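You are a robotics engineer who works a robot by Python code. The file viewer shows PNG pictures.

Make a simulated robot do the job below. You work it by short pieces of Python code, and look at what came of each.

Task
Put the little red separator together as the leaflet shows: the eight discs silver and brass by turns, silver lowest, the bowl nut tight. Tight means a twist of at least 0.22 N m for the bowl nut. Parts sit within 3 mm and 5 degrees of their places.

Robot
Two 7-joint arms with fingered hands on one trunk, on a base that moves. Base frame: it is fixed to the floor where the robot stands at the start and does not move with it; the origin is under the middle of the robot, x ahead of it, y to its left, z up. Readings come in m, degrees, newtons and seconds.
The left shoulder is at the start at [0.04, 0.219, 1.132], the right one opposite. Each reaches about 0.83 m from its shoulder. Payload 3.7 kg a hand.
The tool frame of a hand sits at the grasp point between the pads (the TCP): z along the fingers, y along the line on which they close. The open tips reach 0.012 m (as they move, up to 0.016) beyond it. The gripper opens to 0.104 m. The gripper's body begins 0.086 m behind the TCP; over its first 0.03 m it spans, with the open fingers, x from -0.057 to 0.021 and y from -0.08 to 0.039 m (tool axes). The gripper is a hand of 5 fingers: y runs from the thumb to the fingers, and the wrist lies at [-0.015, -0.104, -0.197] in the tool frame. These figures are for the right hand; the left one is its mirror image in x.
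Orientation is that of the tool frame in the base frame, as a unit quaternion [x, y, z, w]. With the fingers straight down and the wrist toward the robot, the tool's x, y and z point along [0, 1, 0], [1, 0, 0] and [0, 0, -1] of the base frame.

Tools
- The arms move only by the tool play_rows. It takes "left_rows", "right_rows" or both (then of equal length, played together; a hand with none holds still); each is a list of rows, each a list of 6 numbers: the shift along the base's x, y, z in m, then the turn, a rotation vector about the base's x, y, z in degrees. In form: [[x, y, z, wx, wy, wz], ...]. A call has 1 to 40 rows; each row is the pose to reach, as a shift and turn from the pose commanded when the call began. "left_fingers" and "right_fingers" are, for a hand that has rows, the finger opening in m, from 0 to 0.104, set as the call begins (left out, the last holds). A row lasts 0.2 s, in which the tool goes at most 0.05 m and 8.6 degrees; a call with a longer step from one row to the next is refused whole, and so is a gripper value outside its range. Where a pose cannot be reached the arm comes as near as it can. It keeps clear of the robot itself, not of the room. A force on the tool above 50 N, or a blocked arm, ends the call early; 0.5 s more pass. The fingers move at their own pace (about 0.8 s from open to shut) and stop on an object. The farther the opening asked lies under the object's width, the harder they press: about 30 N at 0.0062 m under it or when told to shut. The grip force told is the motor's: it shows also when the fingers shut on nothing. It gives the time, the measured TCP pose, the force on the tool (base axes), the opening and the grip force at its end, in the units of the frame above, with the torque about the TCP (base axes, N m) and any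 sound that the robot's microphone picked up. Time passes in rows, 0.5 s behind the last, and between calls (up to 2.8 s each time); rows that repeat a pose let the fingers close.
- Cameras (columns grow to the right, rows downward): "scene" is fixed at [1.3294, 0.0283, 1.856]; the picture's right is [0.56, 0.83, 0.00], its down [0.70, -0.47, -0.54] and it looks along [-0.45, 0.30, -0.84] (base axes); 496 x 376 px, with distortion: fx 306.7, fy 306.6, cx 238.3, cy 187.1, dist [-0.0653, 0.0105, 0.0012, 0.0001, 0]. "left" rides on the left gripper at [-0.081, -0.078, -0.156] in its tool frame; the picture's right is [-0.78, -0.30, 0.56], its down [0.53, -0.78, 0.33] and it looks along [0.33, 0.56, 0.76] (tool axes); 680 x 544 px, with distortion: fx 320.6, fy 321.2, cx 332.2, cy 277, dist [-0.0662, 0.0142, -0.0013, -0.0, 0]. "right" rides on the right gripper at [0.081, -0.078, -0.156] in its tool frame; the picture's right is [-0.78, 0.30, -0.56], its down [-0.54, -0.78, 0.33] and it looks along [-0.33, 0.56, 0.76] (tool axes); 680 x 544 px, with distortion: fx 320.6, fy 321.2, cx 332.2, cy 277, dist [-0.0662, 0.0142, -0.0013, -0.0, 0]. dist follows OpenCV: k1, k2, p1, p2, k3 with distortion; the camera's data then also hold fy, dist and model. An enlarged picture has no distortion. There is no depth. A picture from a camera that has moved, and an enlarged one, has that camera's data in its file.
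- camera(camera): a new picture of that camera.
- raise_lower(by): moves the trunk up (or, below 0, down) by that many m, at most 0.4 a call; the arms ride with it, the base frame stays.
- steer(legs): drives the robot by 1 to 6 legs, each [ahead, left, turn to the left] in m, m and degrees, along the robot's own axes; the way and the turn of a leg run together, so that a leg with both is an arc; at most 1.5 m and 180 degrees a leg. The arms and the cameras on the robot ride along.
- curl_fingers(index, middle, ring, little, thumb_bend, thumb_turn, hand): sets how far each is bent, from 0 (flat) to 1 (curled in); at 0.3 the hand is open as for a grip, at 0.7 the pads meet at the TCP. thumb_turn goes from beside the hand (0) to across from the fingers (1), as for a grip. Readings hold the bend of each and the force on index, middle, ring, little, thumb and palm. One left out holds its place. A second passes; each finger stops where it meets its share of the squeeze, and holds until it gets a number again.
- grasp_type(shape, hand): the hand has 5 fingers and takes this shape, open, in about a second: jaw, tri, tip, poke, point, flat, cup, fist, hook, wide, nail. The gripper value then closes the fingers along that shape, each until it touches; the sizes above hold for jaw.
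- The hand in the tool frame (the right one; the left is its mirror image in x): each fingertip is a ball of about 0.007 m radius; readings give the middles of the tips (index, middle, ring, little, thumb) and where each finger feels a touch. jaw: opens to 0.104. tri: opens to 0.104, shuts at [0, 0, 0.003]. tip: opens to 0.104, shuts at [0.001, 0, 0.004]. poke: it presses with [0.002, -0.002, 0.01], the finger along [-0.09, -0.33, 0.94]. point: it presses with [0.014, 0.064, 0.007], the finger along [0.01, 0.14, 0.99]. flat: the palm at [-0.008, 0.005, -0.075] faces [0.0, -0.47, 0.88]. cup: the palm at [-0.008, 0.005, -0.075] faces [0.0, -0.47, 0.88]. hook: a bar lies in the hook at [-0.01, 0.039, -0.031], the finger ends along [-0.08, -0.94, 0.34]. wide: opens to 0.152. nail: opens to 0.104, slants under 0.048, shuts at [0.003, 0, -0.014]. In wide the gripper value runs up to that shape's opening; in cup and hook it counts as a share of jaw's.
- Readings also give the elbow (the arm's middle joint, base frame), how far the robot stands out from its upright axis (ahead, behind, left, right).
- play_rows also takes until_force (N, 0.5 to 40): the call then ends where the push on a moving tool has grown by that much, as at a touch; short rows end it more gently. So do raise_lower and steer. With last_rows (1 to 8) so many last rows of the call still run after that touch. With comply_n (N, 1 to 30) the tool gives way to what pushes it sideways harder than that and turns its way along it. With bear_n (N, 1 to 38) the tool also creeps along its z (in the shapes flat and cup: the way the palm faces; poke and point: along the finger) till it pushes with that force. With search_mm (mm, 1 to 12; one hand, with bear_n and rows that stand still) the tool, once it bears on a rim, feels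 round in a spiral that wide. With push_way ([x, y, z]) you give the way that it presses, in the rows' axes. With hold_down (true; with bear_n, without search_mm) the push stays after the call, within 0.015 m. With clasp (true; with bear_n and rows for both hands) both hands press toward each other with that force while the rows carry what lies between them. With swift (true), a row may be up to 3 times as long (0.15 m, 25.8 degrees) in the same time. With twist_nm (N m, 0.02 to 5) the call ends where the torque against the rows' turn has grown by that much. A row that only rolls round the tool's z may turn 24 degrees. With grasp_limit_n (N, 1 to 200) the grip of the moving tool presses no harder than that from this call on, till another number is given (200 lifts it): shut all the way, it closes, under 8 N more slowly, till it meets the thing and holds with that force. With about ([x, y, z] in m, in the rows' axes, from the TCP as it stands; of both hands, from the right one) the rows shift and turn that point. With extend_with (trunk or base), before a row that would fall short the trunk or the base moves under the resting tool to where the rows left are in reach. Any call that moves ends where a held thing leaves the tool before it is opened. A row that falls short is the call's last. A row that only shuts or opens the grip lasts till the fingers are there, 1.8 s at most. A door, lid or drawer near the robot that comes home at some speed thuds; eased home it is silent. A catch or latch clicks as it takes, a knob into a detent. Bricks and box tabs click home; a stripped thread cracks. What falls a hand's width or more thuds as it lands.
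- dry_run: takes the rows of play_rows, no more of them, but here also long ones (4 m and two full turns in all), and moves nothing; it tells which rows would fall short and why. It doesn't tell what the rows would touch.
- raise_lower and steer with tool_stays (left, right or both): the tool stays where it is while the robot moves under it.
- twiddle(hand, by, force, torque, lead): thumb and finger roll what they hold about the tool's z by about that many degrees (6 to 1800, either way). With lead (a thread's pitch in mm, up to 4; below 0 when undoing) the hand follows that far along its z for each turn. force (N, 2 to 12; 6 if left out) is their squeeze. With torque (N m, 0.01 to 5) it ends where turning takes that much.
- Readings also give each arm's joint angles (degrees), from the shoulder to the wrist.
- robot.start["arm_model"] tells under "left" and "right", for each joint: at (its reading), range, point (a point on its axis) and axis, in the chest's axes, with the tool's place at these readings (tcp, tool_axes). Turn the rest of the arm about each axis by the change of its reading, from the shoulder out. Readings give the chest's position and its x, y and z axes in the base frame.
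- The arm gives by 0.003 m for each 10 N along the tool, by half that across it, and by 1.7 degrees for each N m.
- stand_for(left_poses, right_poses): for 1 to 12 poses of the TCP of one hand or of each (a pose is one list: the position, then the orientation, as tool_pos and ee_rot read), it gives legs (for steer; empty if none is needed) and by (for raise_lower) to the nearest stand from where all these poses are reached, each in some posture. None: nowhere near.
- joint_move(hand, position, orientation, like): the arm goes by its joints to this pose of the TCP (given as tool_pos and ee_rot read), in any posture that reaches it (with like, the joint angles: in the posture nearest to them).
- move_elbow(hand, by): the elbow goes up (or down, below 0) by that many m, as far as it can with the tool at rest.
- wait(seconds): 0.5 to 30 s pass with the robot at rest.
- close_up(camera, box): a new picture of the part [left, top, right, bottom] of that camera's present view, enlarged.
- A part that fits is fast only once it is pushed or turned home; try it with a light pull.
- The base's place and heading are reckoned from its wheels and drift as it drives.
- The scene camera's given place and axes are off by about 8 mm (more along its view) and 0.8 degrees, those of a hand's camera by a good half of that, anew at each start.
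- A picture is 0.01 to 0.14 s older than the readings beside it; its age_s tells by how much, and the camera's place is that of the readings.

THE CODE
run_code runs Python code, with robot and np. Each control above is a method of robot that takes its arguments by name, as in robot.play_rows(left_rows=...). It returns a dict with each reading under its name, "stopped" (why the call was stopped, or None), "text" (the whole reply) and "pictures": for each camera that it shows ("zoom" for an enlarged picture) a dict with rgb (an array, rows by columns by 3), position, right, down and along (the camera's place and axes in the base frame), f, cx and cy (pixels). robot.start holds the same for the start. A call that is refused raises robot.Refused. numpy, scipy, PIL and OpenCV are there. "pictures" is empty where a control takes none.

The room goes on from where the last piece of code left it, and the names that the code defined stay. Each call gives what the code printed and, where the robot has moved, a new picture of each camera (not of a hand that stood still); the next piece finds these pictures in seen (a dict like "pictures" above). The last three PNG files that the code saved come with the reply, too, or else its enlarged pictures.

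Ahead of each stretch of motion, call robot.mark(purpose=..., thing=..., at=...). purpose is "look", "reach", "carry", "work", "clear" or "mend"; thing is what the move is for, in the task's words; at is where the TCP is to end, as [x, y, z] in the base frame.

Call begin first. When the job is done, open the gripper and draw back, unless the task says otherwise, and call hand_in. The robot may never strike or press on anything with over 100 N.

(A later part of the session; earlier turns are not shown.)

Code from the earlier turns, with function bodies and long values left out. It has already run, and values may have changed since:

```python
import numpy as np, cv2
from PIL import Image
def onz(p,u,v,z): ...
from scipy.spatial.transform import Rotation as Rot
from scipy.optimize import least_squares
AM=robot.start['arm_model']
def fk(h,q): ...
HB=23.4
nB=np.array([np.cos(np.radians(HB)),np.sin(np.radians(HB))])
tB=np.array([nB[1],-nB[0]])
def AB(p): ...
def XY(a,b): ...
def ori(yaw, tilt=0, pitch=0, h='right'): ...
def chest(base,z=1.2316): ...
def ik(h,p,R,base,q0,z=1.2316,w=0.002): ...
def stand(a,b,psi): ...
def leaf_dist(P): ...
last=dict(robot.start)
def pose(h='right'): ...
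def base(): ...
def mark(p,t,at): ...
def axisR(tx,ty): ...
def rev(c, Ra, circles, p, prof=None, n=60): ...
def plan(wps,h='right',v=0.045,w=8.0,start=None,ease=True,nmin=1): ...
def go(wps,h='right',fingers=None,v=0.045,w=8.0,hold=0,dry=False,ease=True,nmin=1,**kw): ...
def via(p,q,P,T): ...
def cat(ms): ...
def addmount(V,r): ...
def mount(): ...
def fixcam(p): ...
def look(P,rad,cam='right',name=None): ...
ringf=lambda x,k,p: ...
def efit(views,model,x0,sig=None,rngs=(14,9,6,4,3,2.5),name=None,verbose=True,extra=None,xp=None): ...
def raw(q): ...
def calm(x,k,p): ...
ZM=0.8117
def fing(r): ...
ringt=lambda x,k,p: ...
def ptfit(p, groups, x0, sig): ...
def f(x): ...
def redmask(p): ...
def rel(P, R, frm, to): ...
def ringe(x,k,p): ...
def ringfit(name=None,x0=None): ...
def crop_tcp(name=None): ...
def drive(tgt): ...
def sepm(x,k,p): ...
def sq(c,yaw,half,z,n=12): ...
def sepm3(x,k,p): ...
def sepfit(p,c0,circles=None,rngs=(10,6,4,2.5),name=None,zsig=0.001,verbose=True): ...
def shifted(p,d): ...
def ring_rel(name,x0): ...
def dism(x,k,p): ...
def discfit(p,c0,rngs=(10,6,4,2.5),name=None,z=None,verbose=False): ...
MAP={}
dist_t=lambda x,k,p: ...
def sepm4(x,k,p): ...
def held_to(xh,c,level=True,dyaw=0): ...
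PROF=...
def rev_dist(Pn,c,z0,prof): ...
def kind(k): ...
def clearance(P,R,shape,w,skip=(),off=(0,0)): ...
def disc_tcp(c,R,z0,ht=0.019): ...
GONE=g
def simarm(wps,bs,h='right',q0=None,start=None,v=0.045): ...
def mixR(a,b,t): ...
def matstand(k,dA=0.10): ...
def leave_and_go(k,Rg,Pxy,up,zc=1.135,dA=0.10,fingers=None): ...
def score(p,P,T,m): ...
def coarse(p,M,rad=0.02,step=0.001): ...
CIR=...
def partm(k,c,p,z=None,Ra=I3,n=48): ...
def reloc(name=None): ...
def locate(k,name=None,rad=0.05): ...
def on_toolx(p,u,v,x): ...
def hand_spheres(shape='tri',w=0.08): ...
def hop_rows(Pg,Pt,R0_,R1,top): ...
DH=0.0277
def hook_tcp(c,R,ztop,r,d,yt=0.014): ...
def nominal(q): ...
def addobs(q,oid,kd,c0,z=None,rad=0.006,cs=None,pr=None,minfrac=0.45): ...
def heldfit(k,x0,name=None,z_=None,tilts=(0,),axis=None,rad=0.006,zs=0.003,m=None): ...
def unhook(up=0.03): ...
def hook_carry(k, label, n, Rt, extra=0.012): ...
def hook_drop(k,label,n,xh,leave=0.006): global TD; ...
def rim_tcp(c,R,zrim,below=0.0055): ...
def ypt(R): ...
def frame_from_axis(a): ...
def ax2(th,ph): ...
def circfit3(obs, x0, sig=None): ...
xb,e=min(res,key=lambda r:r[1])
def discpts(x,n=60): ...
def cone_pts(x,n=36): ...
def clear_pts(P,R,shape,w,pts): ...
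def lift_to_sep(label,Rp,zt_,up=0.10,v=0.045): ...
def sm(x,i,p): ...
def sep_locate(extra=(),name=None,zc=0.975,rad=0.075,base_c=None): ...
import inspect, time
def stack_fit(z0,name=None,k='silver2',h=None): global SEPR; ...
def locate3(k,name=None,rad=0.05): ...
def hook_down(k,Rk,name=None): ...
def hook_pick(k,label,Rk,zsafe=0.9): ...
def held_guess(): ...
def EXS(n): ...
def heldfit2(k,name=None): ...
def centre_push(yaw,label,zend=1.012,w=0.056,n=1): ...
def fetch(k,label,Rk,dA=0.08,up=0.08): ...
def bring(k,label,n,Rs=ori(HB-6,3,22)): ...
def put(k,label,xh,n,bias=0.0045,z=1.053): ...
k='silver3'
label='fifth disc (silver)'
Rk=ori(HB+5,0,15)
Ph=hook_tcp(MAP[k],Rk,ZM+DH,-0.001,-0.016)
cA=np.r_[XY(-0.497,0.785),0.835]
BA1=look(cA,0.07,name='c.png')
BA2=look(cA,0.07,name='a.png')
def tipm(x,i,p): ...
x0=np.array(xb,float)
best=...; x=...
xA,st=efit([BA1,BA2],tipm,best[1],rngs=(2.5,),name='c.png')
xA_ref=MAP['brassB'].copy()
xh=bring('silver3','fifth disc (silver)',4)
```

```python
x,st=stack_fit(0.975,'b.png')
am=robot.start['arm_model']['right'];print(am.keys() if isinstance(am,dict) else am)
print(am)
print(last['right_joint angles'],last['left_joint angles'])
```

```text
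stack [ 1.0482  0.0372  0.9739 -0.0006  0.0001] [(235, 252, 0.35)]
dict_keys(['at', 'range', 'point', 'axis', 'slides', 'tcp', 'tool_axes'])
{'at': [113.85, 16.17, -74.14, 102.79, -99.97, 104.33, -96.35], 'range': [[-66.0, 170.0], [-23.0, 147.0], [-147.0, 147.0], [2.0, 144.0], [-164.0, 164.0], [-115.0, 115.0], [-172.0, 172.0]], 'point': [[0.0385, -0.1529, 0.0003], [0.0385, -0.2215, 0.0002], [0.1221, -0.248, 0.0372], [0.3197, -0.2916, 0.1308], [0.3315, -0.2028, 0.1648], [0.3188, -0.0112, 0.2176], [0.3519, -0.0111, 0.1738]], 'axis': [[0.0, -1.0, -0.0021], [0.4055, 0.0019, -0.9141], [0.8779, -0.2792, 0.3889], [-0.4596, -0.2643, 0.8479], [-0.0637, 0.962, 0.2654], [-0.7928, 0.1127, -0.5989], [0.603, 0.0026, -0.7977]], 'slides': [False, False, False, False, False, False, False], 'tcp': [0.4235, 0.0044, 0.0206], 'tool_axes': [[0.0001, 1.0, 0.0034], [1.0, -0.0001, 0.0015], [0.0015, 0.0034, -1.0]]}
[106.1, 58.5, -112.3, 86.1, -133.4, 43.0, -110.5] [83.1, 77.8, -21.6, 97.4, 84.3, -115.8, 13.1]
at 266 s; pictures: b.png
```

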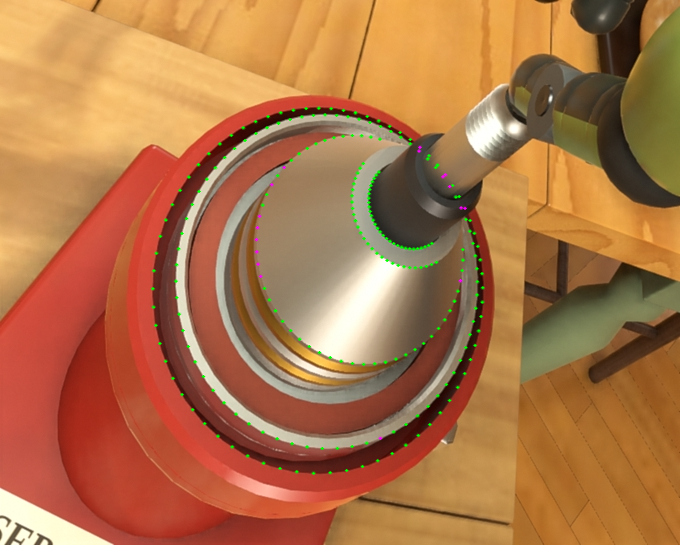

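```python
def wall_pinch(x,d=0.004,phi=0,dp=0):
    a=ax2(x[3],x[4]);e=np.array([0,0,1.])-a[2]*a;e/=np.linalg.norm(e);e=Rot.from_rotvec(a*np.radians(phi)).apply(e);al=np.radians(31)
    g=np.cos(al)*a-np.sin(al)*e;n=np.cos(al)*e+np.sin(al)*a
    R=np.c_[np.cross(-n,g),-n,g]@Rot.from_euler('x',dp,degrees=True).as_matrix()
    return x[:3]+0.0335*e+d*g,R
Pg,Rg=wall_pinch(xA);print(Pg,ypt(Rg),clearance(Pg,Rg,'tri',0.018),clearance(Pg,Rg,'tri',0.03))
def vdry(wps,st):
    w=[rel(P,R,st,base()) for P,R in wps];p0,R0_=pose()
    rows=[];
    for P,R in w: rows.append(np.r_[P-p0,Rot.from_matrix(R@R0_.T).as_rotvec(degrees=True)].round(4).tolist())
    t=robot.dry_run(right_rows=rows)['text'];return t.split('\n')[0] if 'every row' in t else t
q=np.array(last['right_joint angles'])
for a_,b_,psi in [(-0.42,0.27,10),(-0.55,0.27,10),(-0.55,0.27,-10),(-0.65,0.27,-10),(-0.65,0.27,0),(-0.75,0.27,-20),(-0.55,0.22,0)]:
    st=stand(a_,b_,psi);qq=q.copy();p0,R0_=rel(*pose(),base(),st);out=[]
    way=[(p0+[0,0,.05],R0_),(np.r_[Pg[:2],1.135],ori(-45,0,0)),(np.r_[Pg[:2],1.10],Rg),(Pg,Rg),(Pg+[0,0,.08],Rg)]
    Rf=Rot.from_euler('z',-25,degrees=True).as_matrix()@Rot.from_rotvec(Rg[:,0]*np.radians(1)*90).as_matrix()@Rg
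    Pf=np.r_[XY(-0.61,0.69),0.865];way+=[(Pf+[0,0,.05],Rf),(Pf,Rf)]
    pp,RR=p0,R0_
    for P,R in way:
        for t in np.linspace(0,1,7)[1:]: qq,e,Pj=ik('right',pp*(1-t)+P*t,mixR(RR,R,t),st,qq,z=1.218)
        pp,RR=P,R;out.append((qq.round(0).tolist(),round(e,2)))
    print((a_,b_,psi),out[3],out[-1],'axis',(Rf@Rg.T@ax2(*xA[3:5])).round(2))
```

```text
[0.537  0.7939 0.8658] [-131.5    0.   -15.9] (np.float64(0.0122), 'hood') (np.float64(0.0146), 'hood')
(-0.42, 0.27, 10) ([80.0, -21.0, -133.0, 13.0, -55.0, 94.0, -7.0], np.float64(0.0)) ([79.0, -23.0, -145.0, 88.0, -164.0, 85.0, 142.0], np.float64(0.74)) axis [0.47 0.5  0.73]
(-0.55, 0.27, 10) ([86.0, 13.0, -112.0, 61.0, -78.0, 89.0, 8.0], np.float64(0.0)) ([83.0, -12.0, -147.0, 109.0, -164.0, 95.0, 148.0], np.float64(3.54)) axis [0.47 0.5  0.73]
(-0.55, 0.27, -10) ([75.0, -23.0, -90.0, 18.0, -106.0, 98.0, -16.0], np.float64(0.77)) ([87.0, -23.0, -144.0, 101.0, -164.0, 77.0, 138.0], np.float64(4.56)) axis [0.47 0.5  0.73]
(-0.65, 0.27, -10) ([81.0, -5.0, -107.0, 38.0, -88.0, 94.0, -14.0], np.float64(0.0)) ([-21.0, -11.0, -19.0, 108.0, -158.0, 30.0, -42.0], np.float64(0.0)) axis [0.47 0.5  0.73]
(-0.65, 0.27, 0) ([84.0, 13.0, -108.0, 58.0, -86.0, 92.0, -3.0], np.float64(0.0)) ([-26.0, -17.0, -9.0, 113.0, -152.0, 29.0, -52.0], np.float64(0.0)) axis [0.47 0.5  0.73]
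(-0.75, 0.27, -20) ([77.0, -19.0, -103.0, 8.0, -97.0, 93.0, -40.0], np.float64(0.1)) ([1.0, 21.0, -41.0, 106.0, -163.0, 24.0, -0.0], np.float64(0.0)) axis [0.47 0.5  0.73]
(-0.55, 0.22, 0) ([79.0, -18.0, -121.0, 8.0, -73.0, 93.0, -22.0], np.float64(1.17)) ([87.0, -17.0, -147.0, 98.0, -164.0, 78.0, 143.0], np.float64(3.93)) axis [0.47 0.5  0.73]
at 266 s; pictures: none, as the robot has not moved
```

```python
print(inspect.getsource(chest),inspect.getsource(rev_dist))
from scipy.optimize import minimize
lo,hi=np.array(AM['right']['range']).T
aA=ax2(*xA[3:5]);a_t=Rg.T@aA;c_t=Rg.T@(xA[:3]-Pg);print(a_t,c_t)
HS=hand_spheres('tri',0.004)
def wfk(q,st,z):
    c,Rc=chest(st,z);a,b,P=fk('right',q);return Rc@a+c,Rc@b,P@Rc.T+c
def evalq(q,st,z,tgt):
    P,R,J=wfk(q,st,z);a=R@a_t;c=P+R@c_t;e=np.array([0,0,1.])-a[2]*a;e/=np.linalg.norm(e);foot=c-0.0347*e
    eh=e*[1,1,0];eh/=np.linalg.norm(eh);land=foot+0.0347*eh
    W=HS[:,:3]@R.T+P;ab=np.c_[W[:,:2]@tB,W[:,:2]@nB]
    dz=W[:,2]-ZM;dout=np.maximum(0.58-ab[:,1],-0.71-ab[:,0]);cl=(np.where(dout>0,np.hypot(dout,np.maximum(dz,0)),dz)-HS[:,3]).min()
    co=min((rev_dist(W,np.array(MAP[k]),ZM,PROF[kind(k)])-HS[:,3]).min() for k in('brassB','silver1','topdisc','hood','blue'))
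    return P,R,J,np.degrees(np.arccos(a[2])),foot,land,cl,co
def best_final(st,z,q0,tgt,ang=45):
    def f(q):
        P,R,J,th,foot,land,cl,co=evalq(q,st,z,tgt)
        c,Rc=chest(st,z);Jl=(J-c)@Rc
        return np.r_[(land[:2]-tgt)*300,(foot[2]-ZM)*300,max(th-ang,0)*.5,max(0.012-cl,0)*300,max(0.02-co,0)*300,max(ZM+0.08-J[4][2],0)*100,max(Jl[3][1]+0.22,0)*50,max(0.27-Jl[5][0],0)*50,(q-q0)*0.004]
    s=least_squares(f,np.clip(q0,lo+9,hi-9),bounds=(lo+8,hi-8),max_nfev=120);return s.x,np.linalg.norm(s.fun[:-7])
tgt=XY(-0.60,0.70);rng=np.random.default_rng(0)
for a_,b_,psi in [(-0.55,0.27,10),(-0.65,0.27,0)]:
    st=stand(a_,b_,psi);qg,e,_=ik('right',Pg,Rg,st,np.array([86,13,-112,61,-78,89,8.]),z=1.218);print('stand',a_,b_,psi,'grasp',qg.round(0),round(e,2));res=[]
    for t in range(14):
        q0=qg+rng.normal(0,1,7)*[10,10,15,15,40,40,90]*(t>0);q1,e=best_final(st,1.218,np.clip(q0,lo+9,hi-9),tgt)
        if e<0.5: res.append((np.linalg.norm(q1-qg),q1))
    for d,q1 in sorted(res,key=lambda r:r[0])[:5]:
        P,R,J,th,foot,land,cl,co=evalq(q1,st,1.218,tgt);print(round(d),q1.round(0),'th',round(th),'toolz az',round(np.degrees(np.arctan2(R[1,2],R[0,2]))-HB),'up in tool',R[2].round(2),'cl',round(cl,3),round(co,3),'wrist',AB(J[5]).round(2),J[5][2].round(2))
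```

```text
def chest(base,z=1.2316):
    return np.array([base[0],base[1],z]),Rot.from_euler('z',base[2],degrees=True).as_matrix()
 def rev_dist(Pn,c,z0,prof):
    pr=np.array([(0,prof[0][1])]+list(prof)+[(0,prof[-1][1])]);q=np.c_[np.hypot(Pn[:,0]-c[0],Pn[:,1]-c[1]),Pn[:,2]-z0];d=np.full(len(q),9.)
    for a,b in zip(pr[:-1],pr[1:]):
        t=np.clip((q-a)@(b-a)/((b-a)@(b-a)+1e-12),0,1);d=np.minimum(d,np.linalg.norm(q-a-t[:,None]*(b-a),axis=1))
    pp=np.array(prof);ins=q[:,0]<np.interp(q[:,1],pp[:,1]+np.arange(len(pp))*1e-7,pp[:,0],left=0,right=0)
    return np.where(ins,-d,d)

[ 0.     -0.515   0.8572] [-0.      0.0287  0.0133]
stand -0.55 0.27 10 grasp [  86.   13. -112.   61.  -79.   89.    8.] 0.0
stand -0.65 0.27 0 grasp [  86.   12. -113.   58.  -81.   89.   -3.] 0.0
at 266 s; pictures: none, as the robot has not moved
```

```python
def best_final(st,z,q0,tgt,ang=48):
    def f(q):
        P,R,J,th,foot,land,cl,co=evalq(q,st,z,tgt)
        c,Rc=chest(st,z);Jl=(J-c)@Rc
        return np.r_[(land[:2]-tgt)*300,(foot[2]-ZM)*300,max(th-ang,0)*.5,max(0.010-cl,0)*300,max(0.015-co,0)*300,max(ZM+0.07-J[4][2],0)*100,max(Jl[3][1]+0.20,0)*50,max(0.25-Jl[5][0],0)*50,(q-q0)*0.002]
    s=least_squares(f,np.clip(q0,lo+7,hi-7),bounds=(lo+6,hi-6),max_nfev=60,x_scale=10.);return s.x,s.fun[:-7]
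t0=time.time()
for a_,b_,psi,z in [(-0.65,0.27,0,1.218),(-0.65,0.27,0,1.08),(-0.65,0.20,10,1.08)]:
    st=stand(a_,b_,psi);qg,e,_=ik('right',Pg,Rg,st,np.array([86,13,-112,61,-78,89,8.]),z=z);print('stand',a_,b_,psi,z,'grasp',qg.round(0),round(e,2));res=[]
    for t in range(10):
        q0=qg+rng.normal(0,1,7)*[30,20,40,25,60,40,90]*(t>0);q1,e=best_final(st,z,np.clip(q0,lo+9,hi-9),tgt)
        res.append((np.linalg.norm(e),q1,e))
    for d,q1,e in sorted(res,key=lambda r:r[0])[:4]:
        P,R,J,th,foot,land,cl,co=evalq(q1,st,z,tgt);print(round(d,2),q1.round(0),'th',round(th),'toolz az',round(np.degrees(np.arctan2(R[1,2],R[0,2]))-HB),'up in tool',R[2].round(2),'cl',round(cl,3),round(co,3),'wrist',AB(J[5]).round(2),J[5][2].round(2),e.round(1))
print(time.time()-t0)
```

```text
stand -0.65 0.27 0 1.218 grasp [  86.   12. -113.   58.  -81.   89.   -3.] 0.0
2.0 [  82.   42. -138.  104.   83.   21.  165.] th 51 toolz az 69 up in tool [-0.   -0.99  0.15] cl 0.006 0.032 wrist [-0.4   0.61] 0.94 [0.  0.  1.1 1.3 1.1 0.  0.  0.  0. ]
2.0 [ 48.  53. -93. 107.  75.  -4. 157.] th 51 toolz az 65 up in tool [-0.   -0.99  0.15] cl 0.006 0.035 wrist [-0.41  0.59] 0.94 [ 0.  -0.   1.1  1.3  1.1  0.   0.   0.   0. ]
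2.0 [ 23.  39. -43.  90. -77.  56. -77.] th 51 toolz az 87 up in tool [-0.   -0.99  0.15] cl 0.007 0.015 wrist [-0.39  0.67] 0.94 [-0.1 -0.   1.1  1.3  1.   0.1  0.   0.   0. ]
2.01 [ 32.  44. -58.  90. -66.  48. -81.] th 51 toolz az 87 up in tool [-0.   -0.99  0.15] cl 0.007 0.015 wrist [-0.39  0.67] 0.94 [-0.1 -0.   1.1  1.3  1.   0.1  0.   0.   0. ]
stand -0.65 0.27 0 1.08 grasp [ 100.   16. -108.   65.  -75.  101.   -2.] 0.0
2.0 [  71.   61.  -98.  127. -138.   17.   28.] th 51 toolz az 62 up in tool [-0.   -0.99  0.14] cl 0.007 0.038 wrist [-0.42  0.58] 0.94 [0.  0.  1.1 1.3 1.  0.  0.  0.  0. ]
2.36 [  96.   -3. -123.  119. -136.  109.  146.] th 51 toolz az -18 up in tool [ 0.   -0.99  0.13] cl 0.007 0.061 wrist [-0.68  0.5 ] 0.95 [0.3 0.  0.9 1.7 0.8 0.  0.  0.7 0.8]
5.46 [ 108.  -11. -141.  130. -149.  101. -166.] th 55 toolz az -21 up in tool [-0.54 -0.82  0.18] cl 0.004 0.054 wrist [-0.61  0.48] 0.93 [ 0.4 -0.2  2.   3.4  1.9  0.   0.   2.5  2.1]
6.96 [ 53.  43. -64.  80. -39.  76. -53.] th 53 toolz az 86 up in tool [-0.61 -0.75  0.25] cl -0.002 0.003 wrist [-0.36  0.76] 0.9 [ 1.7 -2.8  2.7  2.4  3.5  3.5  0.   0.   0. ]
stand -0.65 0.2 10 1.08 grasp [  99.   21. -111.   53.  -76.  103.  -10.] 0.0
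2.01 [  97.   -1. -124.   94. -117.  109.  150.] th 51 toolz az -44 up in tool [-0.   -0.99  0.14] cl 0.007 0.065 wrist [-0.76  0.55] 0.94 [0.  0.  1.  1.4 1.  0.  0.  0.1 0. ]
2.01 [ 68.  64. -87. 100. -40.  39. -78.] th 50 toolz az 87 up in tool [-0.   -0.99  0.15] cl 0.006 0.015 wrist [-0.39  0.67] 0.94 [-0.1 -0.1  1.1  1.2  1.1  0.1  0.   0.   0. ]
2.01 [  82.   63. -106.  100.  -27.   36.  -87.] th 51 toolz az 87 up in tool [-0.   -0.99  0.15] cl 0.007 0.015 wrist [-0.39  0.67] 0.94 [-0.1 -0.   1.1  1.3  1.   0.1  0.   0.   0. ]
7.17 [  84.   24. -104.   39.  -33.  106. -112.] th 57 toolz az 141 up in tool [-0.12 -0.99  0.04] cl 0.026 0.001 wrist [-0.48  0.85] 0.98 [-0.9  0.6  3.6  4.5  0.   4.1  0.   0.   0. ]
16.099937438964844
at 266 s; pictures: none, as the robot has not moved
```

```python
def final_pose(az,th,land,at=None,ct=None,dz=0):
    at=a_t if at is None else at;ct=c_t if ct is None else ct
    el=(90-np.degrees(np.arccos(a_t[2])))-th   # elevation of tool z
    R=ori(HB+az+180,0,-(90+el));a=R@at;e=np.array([0,0,1.])-a[2]*a;e/=np.linalg.norm(e);eh=e*[1,1,0];eh/=np.linalg.norm(eh)
    foot=np.r_[land,ZM+dz]-0.0347*eh;return foot+0.0347*e-R@ct,R
def mat_clear(P,R,w=0.004):
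    S=hand_spheres('tri',w);W=S[:,:3]@R.T+P;return round(float((W[:,2]-ZM-S[:,3]).min()),4)
for a_,b_,psi in [(-0.55,0.27,10),(-0.65,0.27,0),(-0.62,0.27,10),(-0.58,0.24,20)]:
  st=stand(a_,b_,psi)
  for az in (50,65,80):
    Pf,Rf=final_pose(az,53,tgt);p0,R0_=rel(*pose(),base(),st)
    way=[(p0+[0,0,.04],R0_),(np.r_[p0[:2]*.5+Pg[:2]*.5,1.135],ori(-45,0,0)),(np.r_[Pg[:2],1.10],Rg),(Pg,Rg),(Pg+[0,0,.06],Rg),((Pg+Pf)/2+[0,0,.09],mixR(Rg,Rf,.5)),(Pf+[0,0,.05],Rf),(Pf,Rf),(Pf-0.04*Rf[:,2]*[1,1,0],Rf)]
    print((a_,b_,psi),az,np.degrees(np.arccos((Rf@a_t)[2])).round(),Pf.round(3),mat_clear(Pf,Rf),clearance(Pf,Rf,'tri',0.004),vdry(way,st)[:330])
```

```text
(-0.55, 0.27, 10) 50 53.0 [0.403 0.826 0.867] 0.0076 (np.float64(0.0442), 'brassB') every row is in reach
(-0.55, 0.27, 10) 65 53.0 [0.404 0.826 0.867] 0.0076 (np.float64(0.035), 'brassB') every row is in reach
(-0.55, 0.27, 10) 80 53.0 [0.405 0.826 0.867] 0.0076 (np.float64(0.022), 'brassB') every row is in reach
(-0.65, 0.27, 0) 50 53.0 [0.403 0.826 0.867] 0.0076 (np.float64(0.0442), 'brassB') every row is in reach
(-0.65, 0.27, 0) 65 53.0 [0.404 0.826 0.867] 0.0076 (np.float64(0.035), 'brassB') every row is in reach
(-0.65, 0.27, 0) 80 53.0 [0.405 0.826 0.867] 0.0076 (np.float64(0.022), 'brassB') every row is in reach
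(-0.62, 0.27, 10) 50 53.0 [0.403 0.826 0.867] 0.0076 (np.float64(0.0442), 'brassB') every row is in reach
(-0.62, 0.27, 10) 65 53.0 [0.404 0.826 0.867] 0.0076 (np.float64(0.035), 'brassB') every row is in reach
(-0.62, 0.27, 10) 80 53.0 [0.405 0.826 0.867] 0.0076 (np.float64(0.022), 'brassB') every row is in reach
(-0.58, 0.24, 20) 50 53.0 [0.403 0.826 0.867] 0.0076 (np.float64(0.0442), 'brassB') every row is in reach
(-0.58, 0.24, 20) 65 53.0 [0.404 0.826 0.867] 0.0076 (np.float64(0.035), 'brassB') every row is in reach
(-0.58, 0.24, 20) 80 53.0 [0.405 0.826 0.867] 0.0076 (np.float64(0.022), 'brassB') every row is in reach
at 266 s; pictures: scene
```

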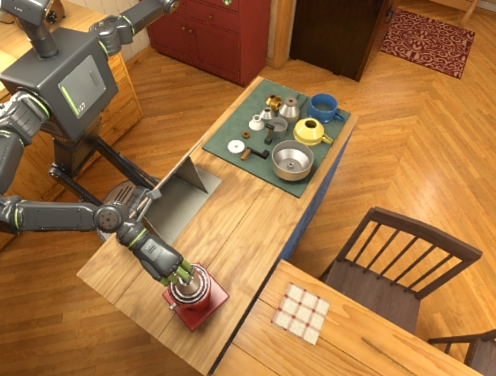

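```python
stA=stand(-0.55,0.27,10)
mark('mend','sixth disc (brass), lying tipped',Pg)
p0,R0_=pose();Ph,Rh=rel(np.r_[Pg[:2]-Rg[:2,2]*0.04,1.125],Rg,stA,base())
wp=[(p0+[0,0,.035],R0_),(np.r_[p0[:2]*.6+Ph[:2]*.4,1.135],mixR(R0_,Rh,.4)),(Ph,Rh)]
assert go(wp,dry=True);simarm(wp,base())
r=go(wp,fingers=0.022);assert not r['stopped']
r=drive(stA)
V=fixcam(robot.camera(camera='right')['pictures']['right'])
BA3=look(xA[:3],0.08,name='a.png')
```

```text
18 rows: every row is in reach
arm axis to leaflet 0.073 at 17 / 18 ik err 0.0 q end [ 110.   17. -102.   66.  -67.  114.    9.] elbow [0.34 0.64] 1.32
t 270.4 stop: None | pos [0.7909 0.1807 1.1247] F [-0.7 -0.2  0.2] w 0.0215 gf 0.1
   q [ 117.2   15.7 -114.3   67.   -57.3  107.5    6.2] elbow AB [0.337 0.631] 1.3511 base [0.2876, 0.0025, 34.2] chest z 1.217
t 275.2 stop: None | pos [0.5319 0.7896 1.1244] F [ 0.3 -0.2  0.3] w 0.0215 gf 0.2
   q [ 117.2   15.7 -114.3   67.   -57.3  107.5    6.2] elbow AB [-0.325  0.633] 1.3508 base [0.0262, 0.6128, 33.2] chest z 1.2172
at 275 s; pictures: scene, right, left, a.png
```

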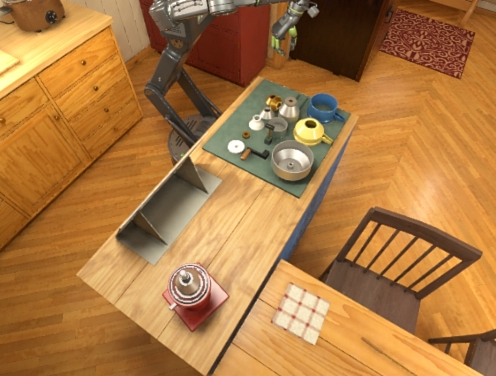

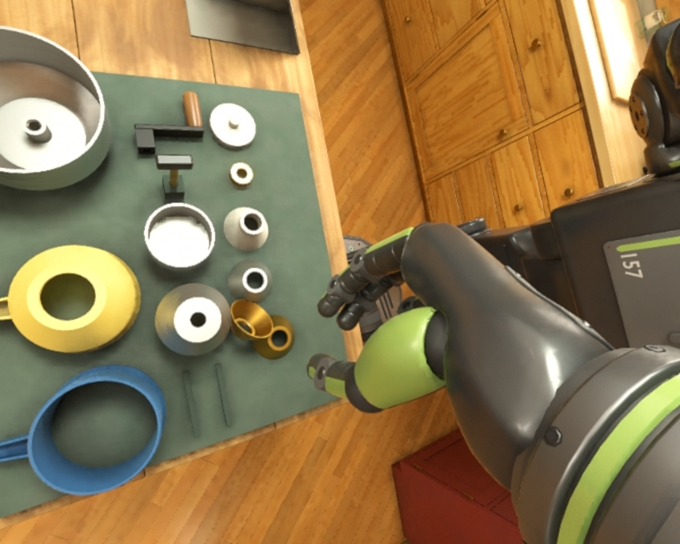

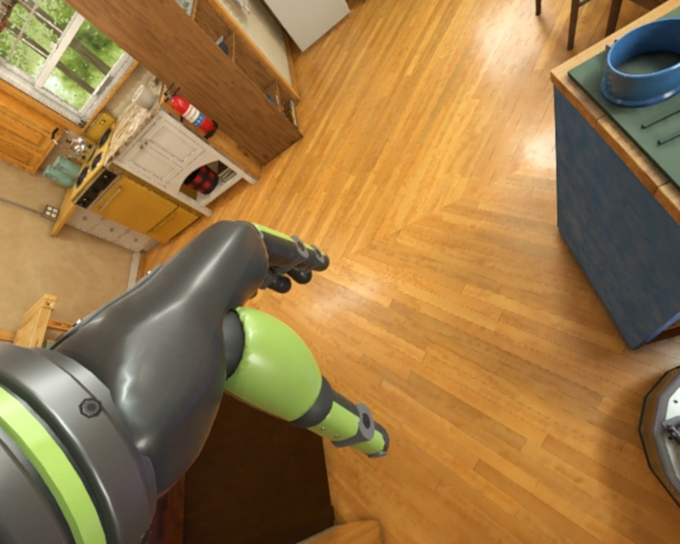

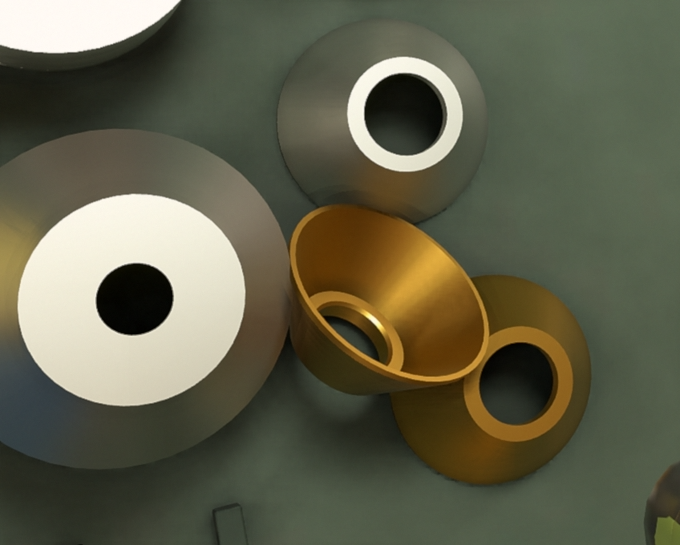

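```python
reloc()
TOP={};MAPT={k_:v.copy() for k_,v in MAP.items()};TOP['full']=V
for k_,rad,h in [('blue',.12,.03),('yellow',.12,.03),('tank',.10,.04),('tap',.06,.05),('cup',.055,.02),('float',.045,.01),('nut',.03,.01),('hood',.065,.045),('topdisc',.045,.02)]:
    TOP[k_]=look(np.r_[MAP[k_],ZM+h],rad)
TOP['crank']=look(np.r_[XY(-0.21,0.85),ZM+.01],0.08)
def tipm2(x,i,p):
    Ra=frame_from_axis(ax2(x[3],x[4]))
    return rev(x[:3],Ra,[(0.0347,0,'all'),(0.0329,0,'all')],p,None,n=64)
x0=xA.copy();x0[:2]+=MAP['brassB']-xA_ref
x0[:2]+=coarse(BA3,tipm2(x0,0,BA3),0.008,0.001)
xA3,st=efit([BA3],tipm2,x0,sig=[1,1,.001,.03,.05],rngs=(12,8,5,3,2.5),name='a.png');print(np.degrees(xA3[3:]))
Image.fromarray(np.vstack([np.hstack([TOP['blue']['rgb'],TOP['yellow']['rgb']]),np.hstack([TOP['crank']['rgb'],TOP['tap']['rgb']])])).save('b.png')
```

```text
reloc [-0.0115  0.0049  0.0016] [(327, 448, 0.58)] ['silver1', 'brassB', 'topdisc', 'nut', 'cup', 'float']
fit [0.5166 0.776  0.8425 2.3195 1.2455] [(115, 128, 0.34)]
[132.8983  71.3601]
at 275 s; pictures: a.png, b.png
```

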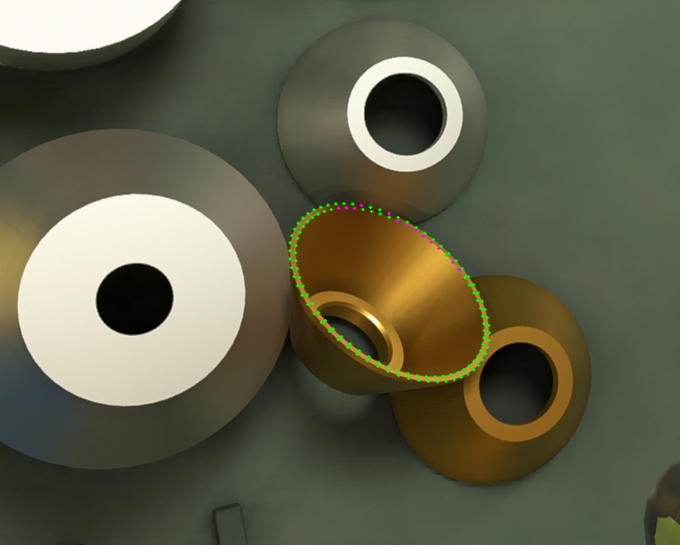

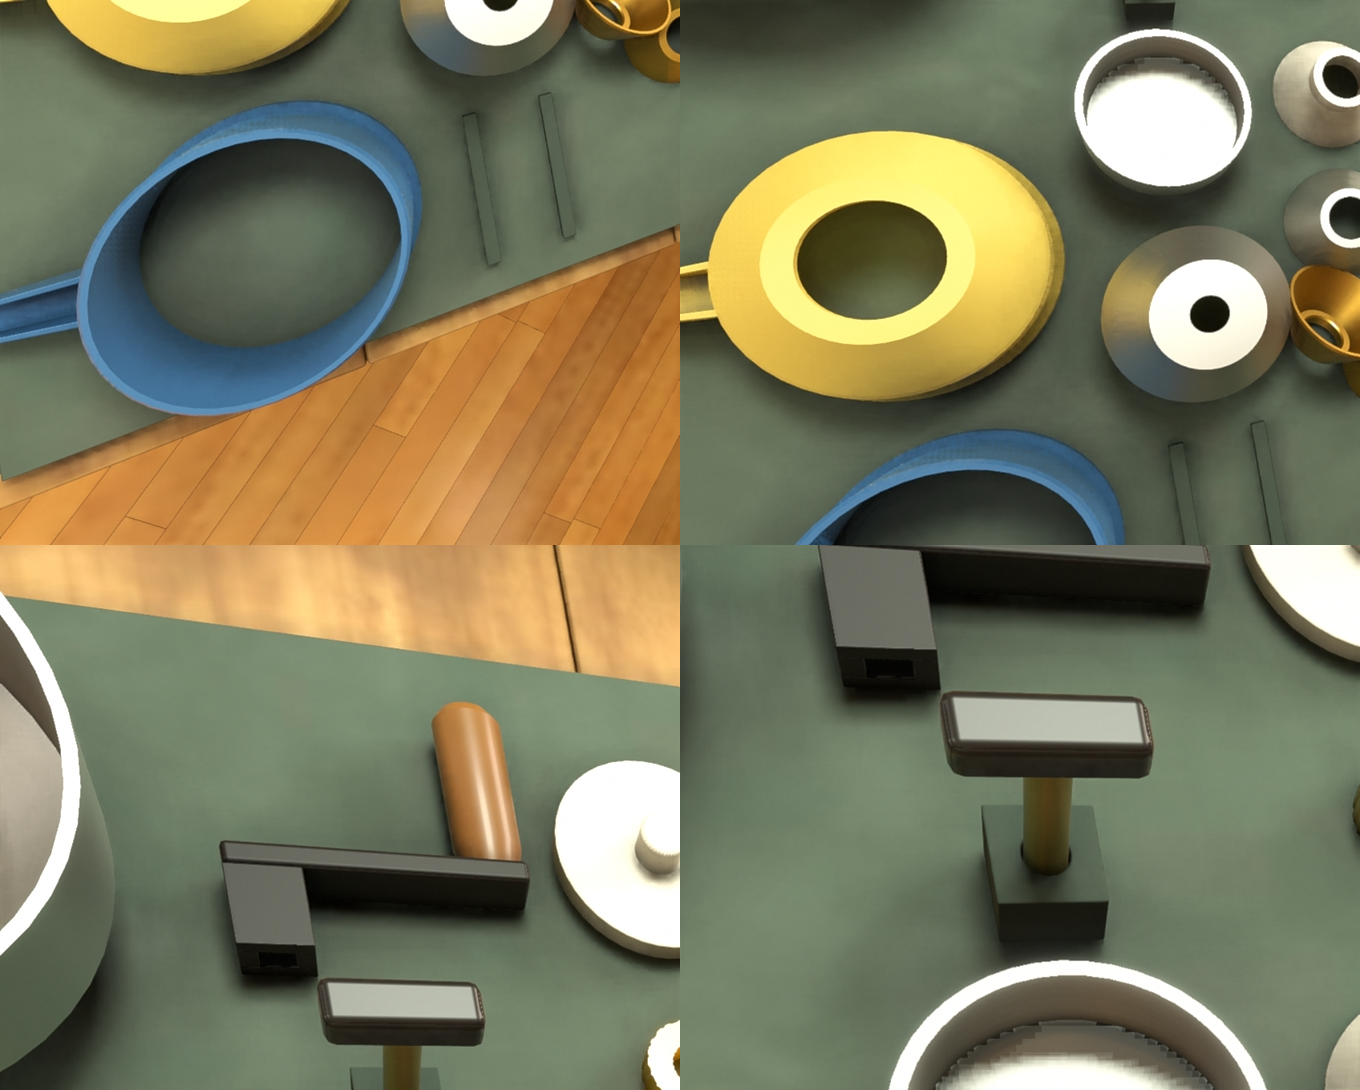

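```python
Pg,Rg=wall_pinch(xA3);print(Pg,ypt(Rg),clearance(Pg,Rg,'tri',0.022))
wp=[(Pg-0.06*Rg[:,2]+[0,0,.02],Rg),(Pg-0.028*Rg[:,2],Rg)];assert go(wp,dry=True)
r=go(wp);assert not r['stopped']
BA4=look(xA3[:3],0.06)
x0=xA3.copy();x0[:2]+=coarse(BA4,tipm2(x0,0,BA4),0.005,0.001)
xA4,st=efit([BA4],tipm2,x0,sig=[1,1,.002,.03,.05],rngs=(12,8,5,3,2.5),name='a.png');print(np.degrees(xA4[3:]))
```

```text
[0.5242 0.7987 0.8632] [-132.     0.   -16.1] (np.float64(0.0139), 'hood')
7 rows: every row is in reach
t 277.0 stop: None | pos [0.5206 0.7894 0.8903] F [ 0.  -0.3 -0.2] w 0.0215 gf 0.0
   q [  95.2   14.4 -121.5   71.1  -69.5   84.    11.9] elbow AB [-0.338  0.665] 1.2365 base [0.0262, 0.6128, 33.2] chest z 1.2181
fit [0.5153 0.7755 0.8417 2.3243 1.2518] [(107, 128, 0.27)]
[133.1743  71.7211]
at 277 s; pictures: scene, right, a.png
```

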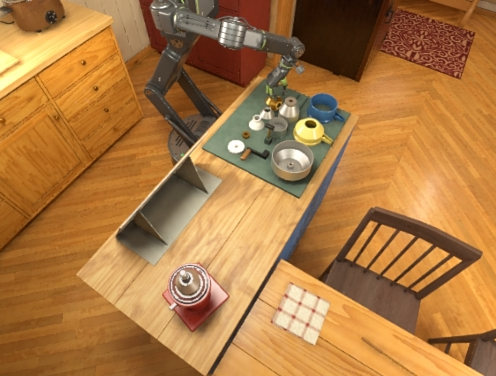

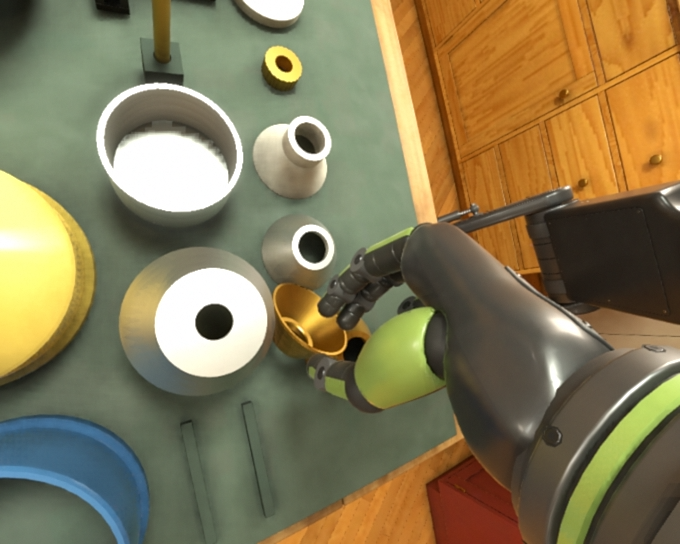

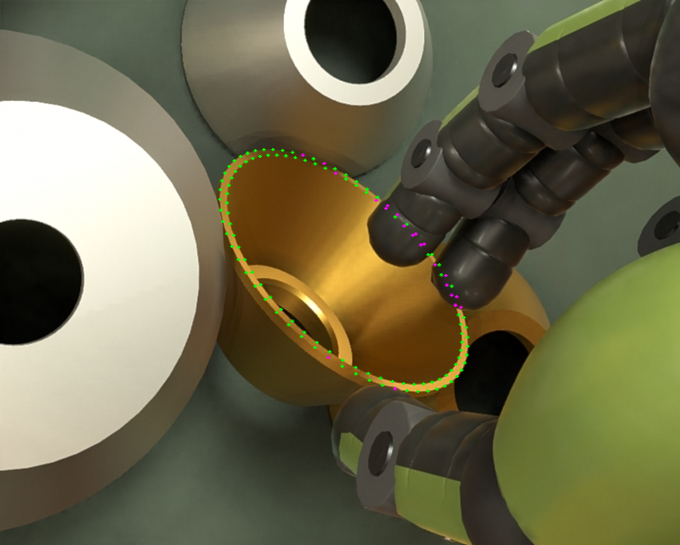

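```python
MID={k_:look(np.r_[MAP[k_],ZM+h],rad) for k_,rad,h in [('cup',.055,.02),('nut',.03,.01),('hood',.065,.045),('topdisc',.045,.02)]}
Pg,Rg=wall_pinch(xA4,d=0.005)
r=go([(Pg-0.012*Rg[:,2],Rg),(Pg,Rg)],v=0.006,until_force=3);fing(r);assert not r['stopped']
r=go([(pose()[0],None)],fingers=0.0,grasp_limit_n=4);fing(r)
BA5=look(xA4[:3],0.06)
xA5,st=efit([BA5],tipm2,xA4,sig=[1,1,.003,.1,.1],rngs=(12,8,5,3,2.5),name='a.png');print(np.degrees(xA5[3:]))
```

```text
t 278.8 stop: None | pos [0.5246 0.7996 0.8626] F [ 0.4 -0.1  0.7] w 0.0215 gf 0.1
   q [  90.7   12.4 -119.9   65.8  -72.1   83.9   10.5] elbow AB [-0.348  0.665] 1.2087 base [0.0262, 0.6128, 33.2] chest z 1.2137
[0.0, 0.0, 0.0, 0.0, 0.1, 0.0] [0.0074, 0.0181, 0.0044] [-0.0081, 0.0177, 0.0035] [-0.0005, -0.019, 0.0028] None
t 280.3 stop: None | pos [0.5241 0.7996 0.8625] F [-0.8  0.4 -0.6] w 0.0 gf 4.3
   q [  90.7   12.4 -119.9   65.8  -72.1   83.9   10.5] elbow AB [-0.348  0.665] 1.2087 base [0.0262, 0.6128, 33.2] chest z 1.2137
[4.2, 0.8, 0.1, 0.1, 4.6, 0.0] [0.0086, 0.0036, 0.0051] [-0.0085, 0.0068, 0.0022] [-0.0005, -0.0101, 0.0024] [[0.0096, -0.0011, 0.0033], [-0.0105, 0.0007, 0.0027], None, None, [0.0002, -0.0049, 0.0027]]
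fit [0.5147 0.7759 0.8374 2.3086 1.3144] [(69, 128, 0.41)]
[132.2718  75.3113]
at 280 s; pictures: scene, right, a.png
```

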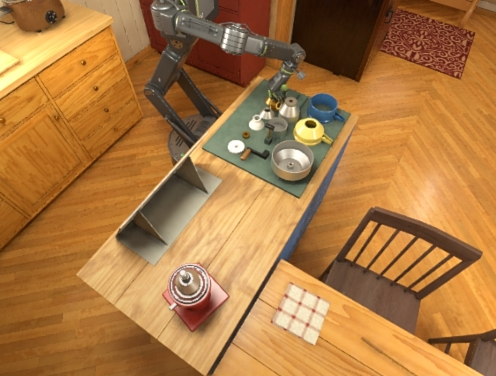

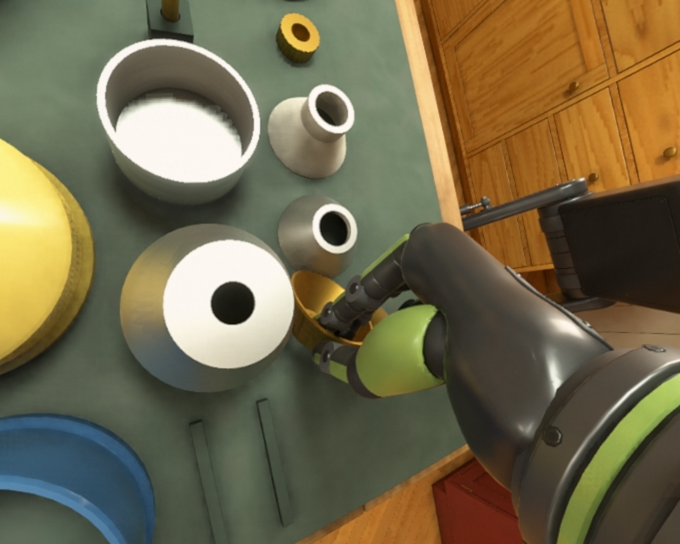

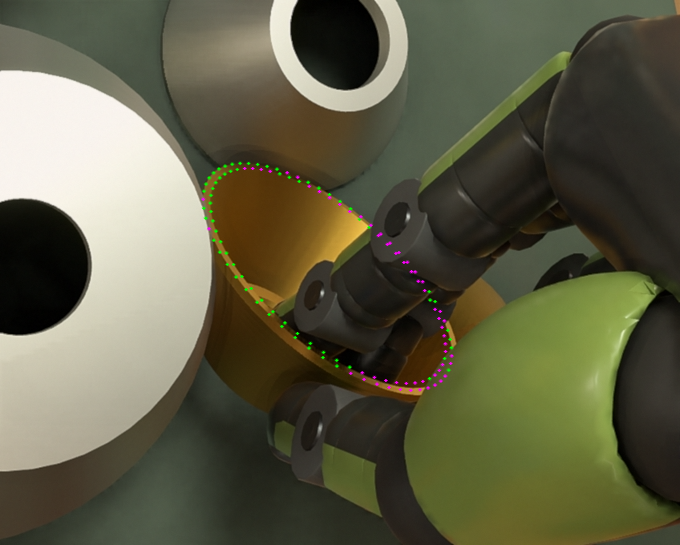

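```python
tgt=XY(-0.60,0.70)+(MAP['brassB']-[0.4817,0.7814])
Pf,Rf=final_pose(55,53,tgt);mark('mend','sixth disc (brass), to stand it upright',Pf)
p0,R0_=pose()
r=go([(p0+[-0.001,0,0.02],R0_),(p0+[-0.012,0.004,0.075],R0_)],v=0.02);fing(r);assert not r['stopped']
def tipfit(xt,name=None,sig=(.004,.004,.004,.15,.15)):
    # xt: rim centre and axis in the tool frame
    p_,R_=pose();z_=look(p_+R_@(xt[0]+0.012*xt[1]),0.052)
    Ra0=frame_from_axis(R_@xt[1])
    def m(x,i,p):
        Ra=Ra0@axisR(x[3],x[4]);cam=Ra.T@(np.array(p['position'])-x[:3])
        cs=[(0.0347,0,'all'),(0.0329,0,'all')] if cam[2]<0 else [(0.0347,0,'vis'),(0.018,0.0277,'all'),(0.0129,0.0277,'all')]
        if cam[2]<0: cs+=[(0.018,0.0277,'vis')]
        return rev(x[:3],Ra,cs,p,CIR['disc'][1],n=64)
    best=None;c0=p_+R_@xt[0]
    for rx in(-8,0,8):
      for ry in(-8,0,8):
        D=R_@Rot.from_euler('xz',[rx,ry],degrees=True).as_matrix()@R_.T;a=Ra0.T@D@R_@xt[1];x=np.r_[p_+D@(c0-p_),-np.arcsin(a[1]),np.arcsin(a[0])]
        x,st=efit([z_],m,x,sig=sig,rngs=(16,10,6,3,2.5),verbose=False)
        if best is None or st[0][0]>best[1][0][0]:best=(x,st)
    x,st=efit([z_],m,best[0],sig=sig,rngs=(2.5,),name=name,verbose=False)
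    a=(Ra0@axisR(x[3],x[4]))[:,2];out=(R_.T@(x[:3]-p_),R_.T@a);print('in tool',out,'axis from up',np.degrees(np.arccos(a[2])).round(1),st);return out
xt=tipfit((np.array([0,0.0287,0.012]),a_t),'a.png')
```

```text
t 282.0 stop: None | pos [0.5118 0.8033 0.9367] F [ 0.  -1.1 -0.6] w 0.0 gf 4.3
   q [  98.4   14.7 -116.4   72.4  -68.5   89.9   13.7] elbow AB [-0.338  0.667] 1.2528 base [0.0262, 0.6128, 33.2] chest z 1.2137
[2.8, 1.5, 0.1, 0.0, 4.4, 0.0] [0.0081, 0.003, 0.0043] [-0.0079, 0.0082, 0.0037] [-0.0013, -0.0111, 0.0021] [[0.0075, -0.0018, 0.0037], [-0.0106, 0.0019, 0.0031], None, None, [-0.0002, -0.0047, 0.0041]]
in tool (array([0.005 , 0.0257, 0.0099]), array([-0.0879, -0.5754,  0.8132])) axis from up 128.4 [(82, 153, 0.51)]
at 282 s; pictures: scene, right, a.png
```

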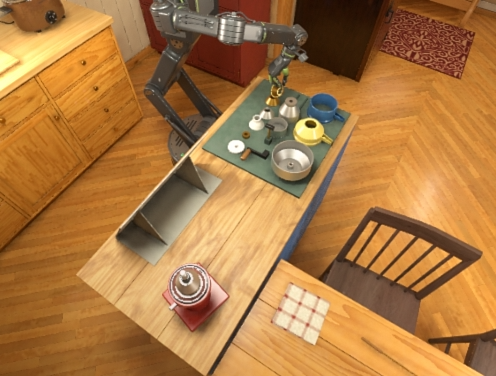

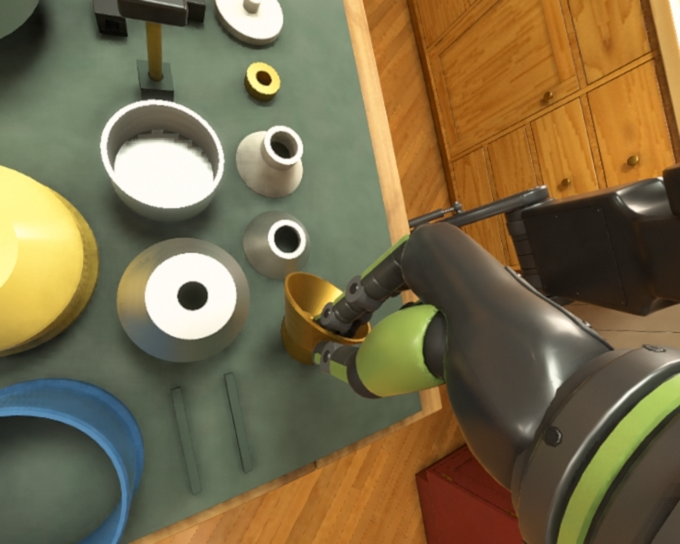

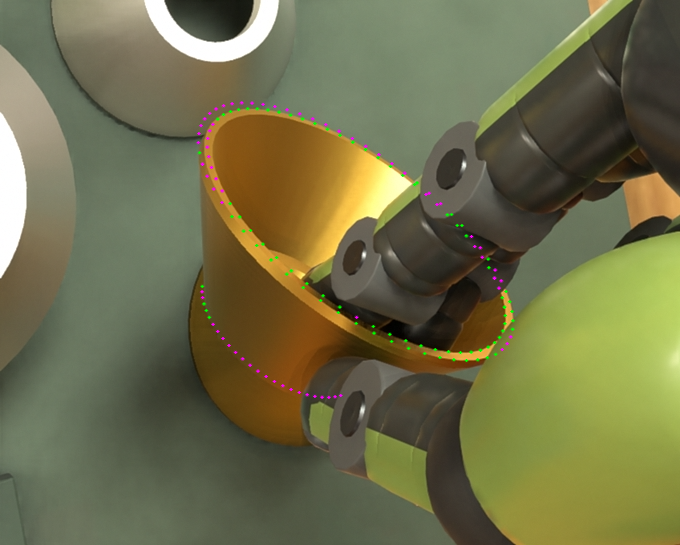

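```python
def path_clear(wp,shape,w,held=None,skip=(),v=0.045):
    p0,R0_=pose();out=[]
    for r_ in np.array(plan(wp,v=v)):
        P=p0+r_[:3];R=Rot.from_rotvec(r_[3:],degrees=True).as_matrix()@R0_;c=clearance(P,R,shape,w,skip);m=mat_clear(P,R,w);h=(9,'')
        if held is not None:
            W=held@R.T+P;d={k:rev_dist(W,np.array(MAP[k]),ZM,PROF[kind(k)]).min() for k in MAP if k not in GONE and k not in skip};d['mat']=W[:,2].min()-ZM;d['leaflet']=leaf_dist(W).min();k=min(d,key=d.get);h=(round(float(d[k]),4),k)
        out.append((c,m,h))
    print('hand',min(o[0] for o in out),'mat',min(o[1] for o in out),'held',min(o[2] for o in out))
an=np.linspace(0,2*np.pi,24,endpoint=False);un=np.c_[np.cos(an),np.sin(an),0*an]
discpts=np.vstack([un*0.0347,un*0.018+[0,0,DH]])
held=discpts@frame_from_axis(xt[1]).T+xt[0]
Pf,Rf=final_pose(55,53,tgt);p0,R0_=pose()
wp=[(np.r_[(p0[:2]+Pf[:2])/2,0.945],mixR(R0_,Rf,.5)),(Pf+[0,0,.03],Rf)]
path_clear(wp,'tri',0.004,held);simarm(wp,base());assert go(wp,dry=True,w=7)
r=go(wp,w=7);fing(r);assert not r['stopped']
xt=tipfit(xt,'a.png')
```

```text
hand (np.float64(0.0534), 'brassB') mat 0.0376 held (0.0342, 'mat')
arm axis to leaflet 0.212 at 9 / 12 ik err 0.01 q end [  13.   35.  -51.  120. -164.   41.   19.] elbow [-0.19  0.44] 0.95
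13 rows: every row is in reach
t 285.6 stop: None | pos [0.3965 0.8384 0.8958] F [-0.1  0.  -0.6] w 0.0 gf 2.4
   q [   9.7   34.8  -48.1  120.6 -163.7   40.8   16.8] elbow AB [-0.186  0.433] 0.9508 base [0.0262, 0.6128, 33.2] chest z 1.2162
[2.2, 1.5, 0.1, 0.0, 3.3, 0.1] [0.0081, 0.0038, 0.0051] [-0.0079, 0.0082, 0.0037] [0.0002, -0.0103, 0.0028] [[0.0088, -0.0012, 0.0046], [-0.0112, 0.0017, 0.0027], None, None, [0.0004, -0.0039, 0.0031]]
in tool (array([0.0037, 0.025 , 0.0082]), array([-0.0709, -0.5377,  0.8402])) axis from up 51.6 [(83, 152, 0.54)]
at 286 s; pictures: scene, right, a.png
```

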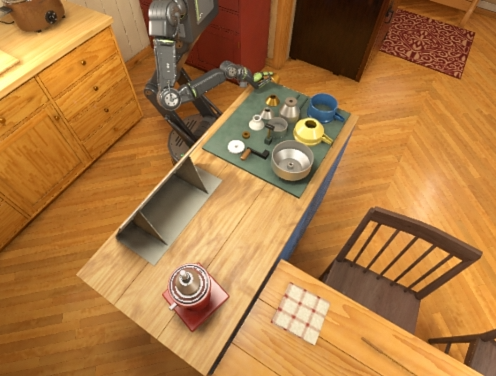

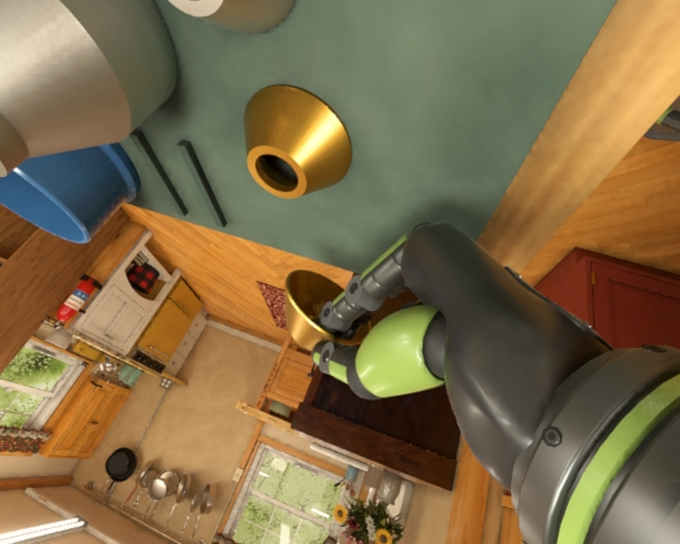

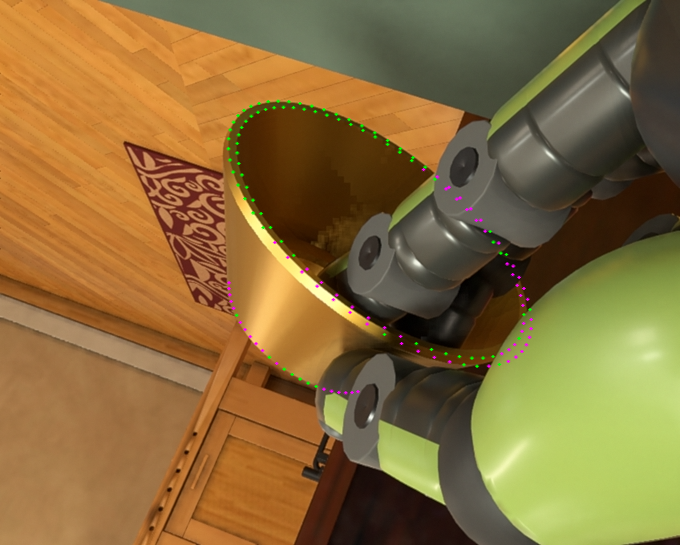

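```python
for uv in [(299,94),(344,397),(100,481),(200,83)]: print(uv,AB(onz(TOP['full'],*uv,ZM)).round(3))
print('tgt',AB(tgt),'brassB',AB(MAP['brassB']))
p0,R0_=pose();Rf=Rot.from_rotvec(R0_[:,0]*np.radians(-2)).as_matrix()@R0_
def foot_of(P,R,xt):
    a=R@xt[1];e=np.array([0,0,1.])-a[2]*a;e/=np.linalg.norm(e);eh=e*[1,1,0];eh/=np.linalg.norm(eh);f=P+R@xt[0]-0.0347*e;return f,f+0.0347*eh,np.degrees(np.arccos(a[2]))
f,l,th=foot_of(p0,Rf,xt);Pf=p0+np.r_[tgt-l[:2],ZM-0.0015-f[2]];print(Pf,th,mat_clear(Pf,Rf),mat_clear(Pf,Rf,0.008),'foot',AB(foot_of(Pf,Rf,xt)[0]))
assert go([(Pf,Rf)],dry=True,v=0.008)
```

```text
(299, 94) [-0.136  0.625]
(344, 397) [-0.673  0.649]
(100, 481) [-0.668  1.001]
(200, 83) [-0.136  0.793]
tgt [-0.615   0.6987] brassB [-0.5408  0.7511]
[0.3933 0.847  0.8626] 53.623888836746985 0.0065 0.0065 foot [-0.6448  0.7164]
6 rows: every row is in reach
at 286 s; pictures: scene
```

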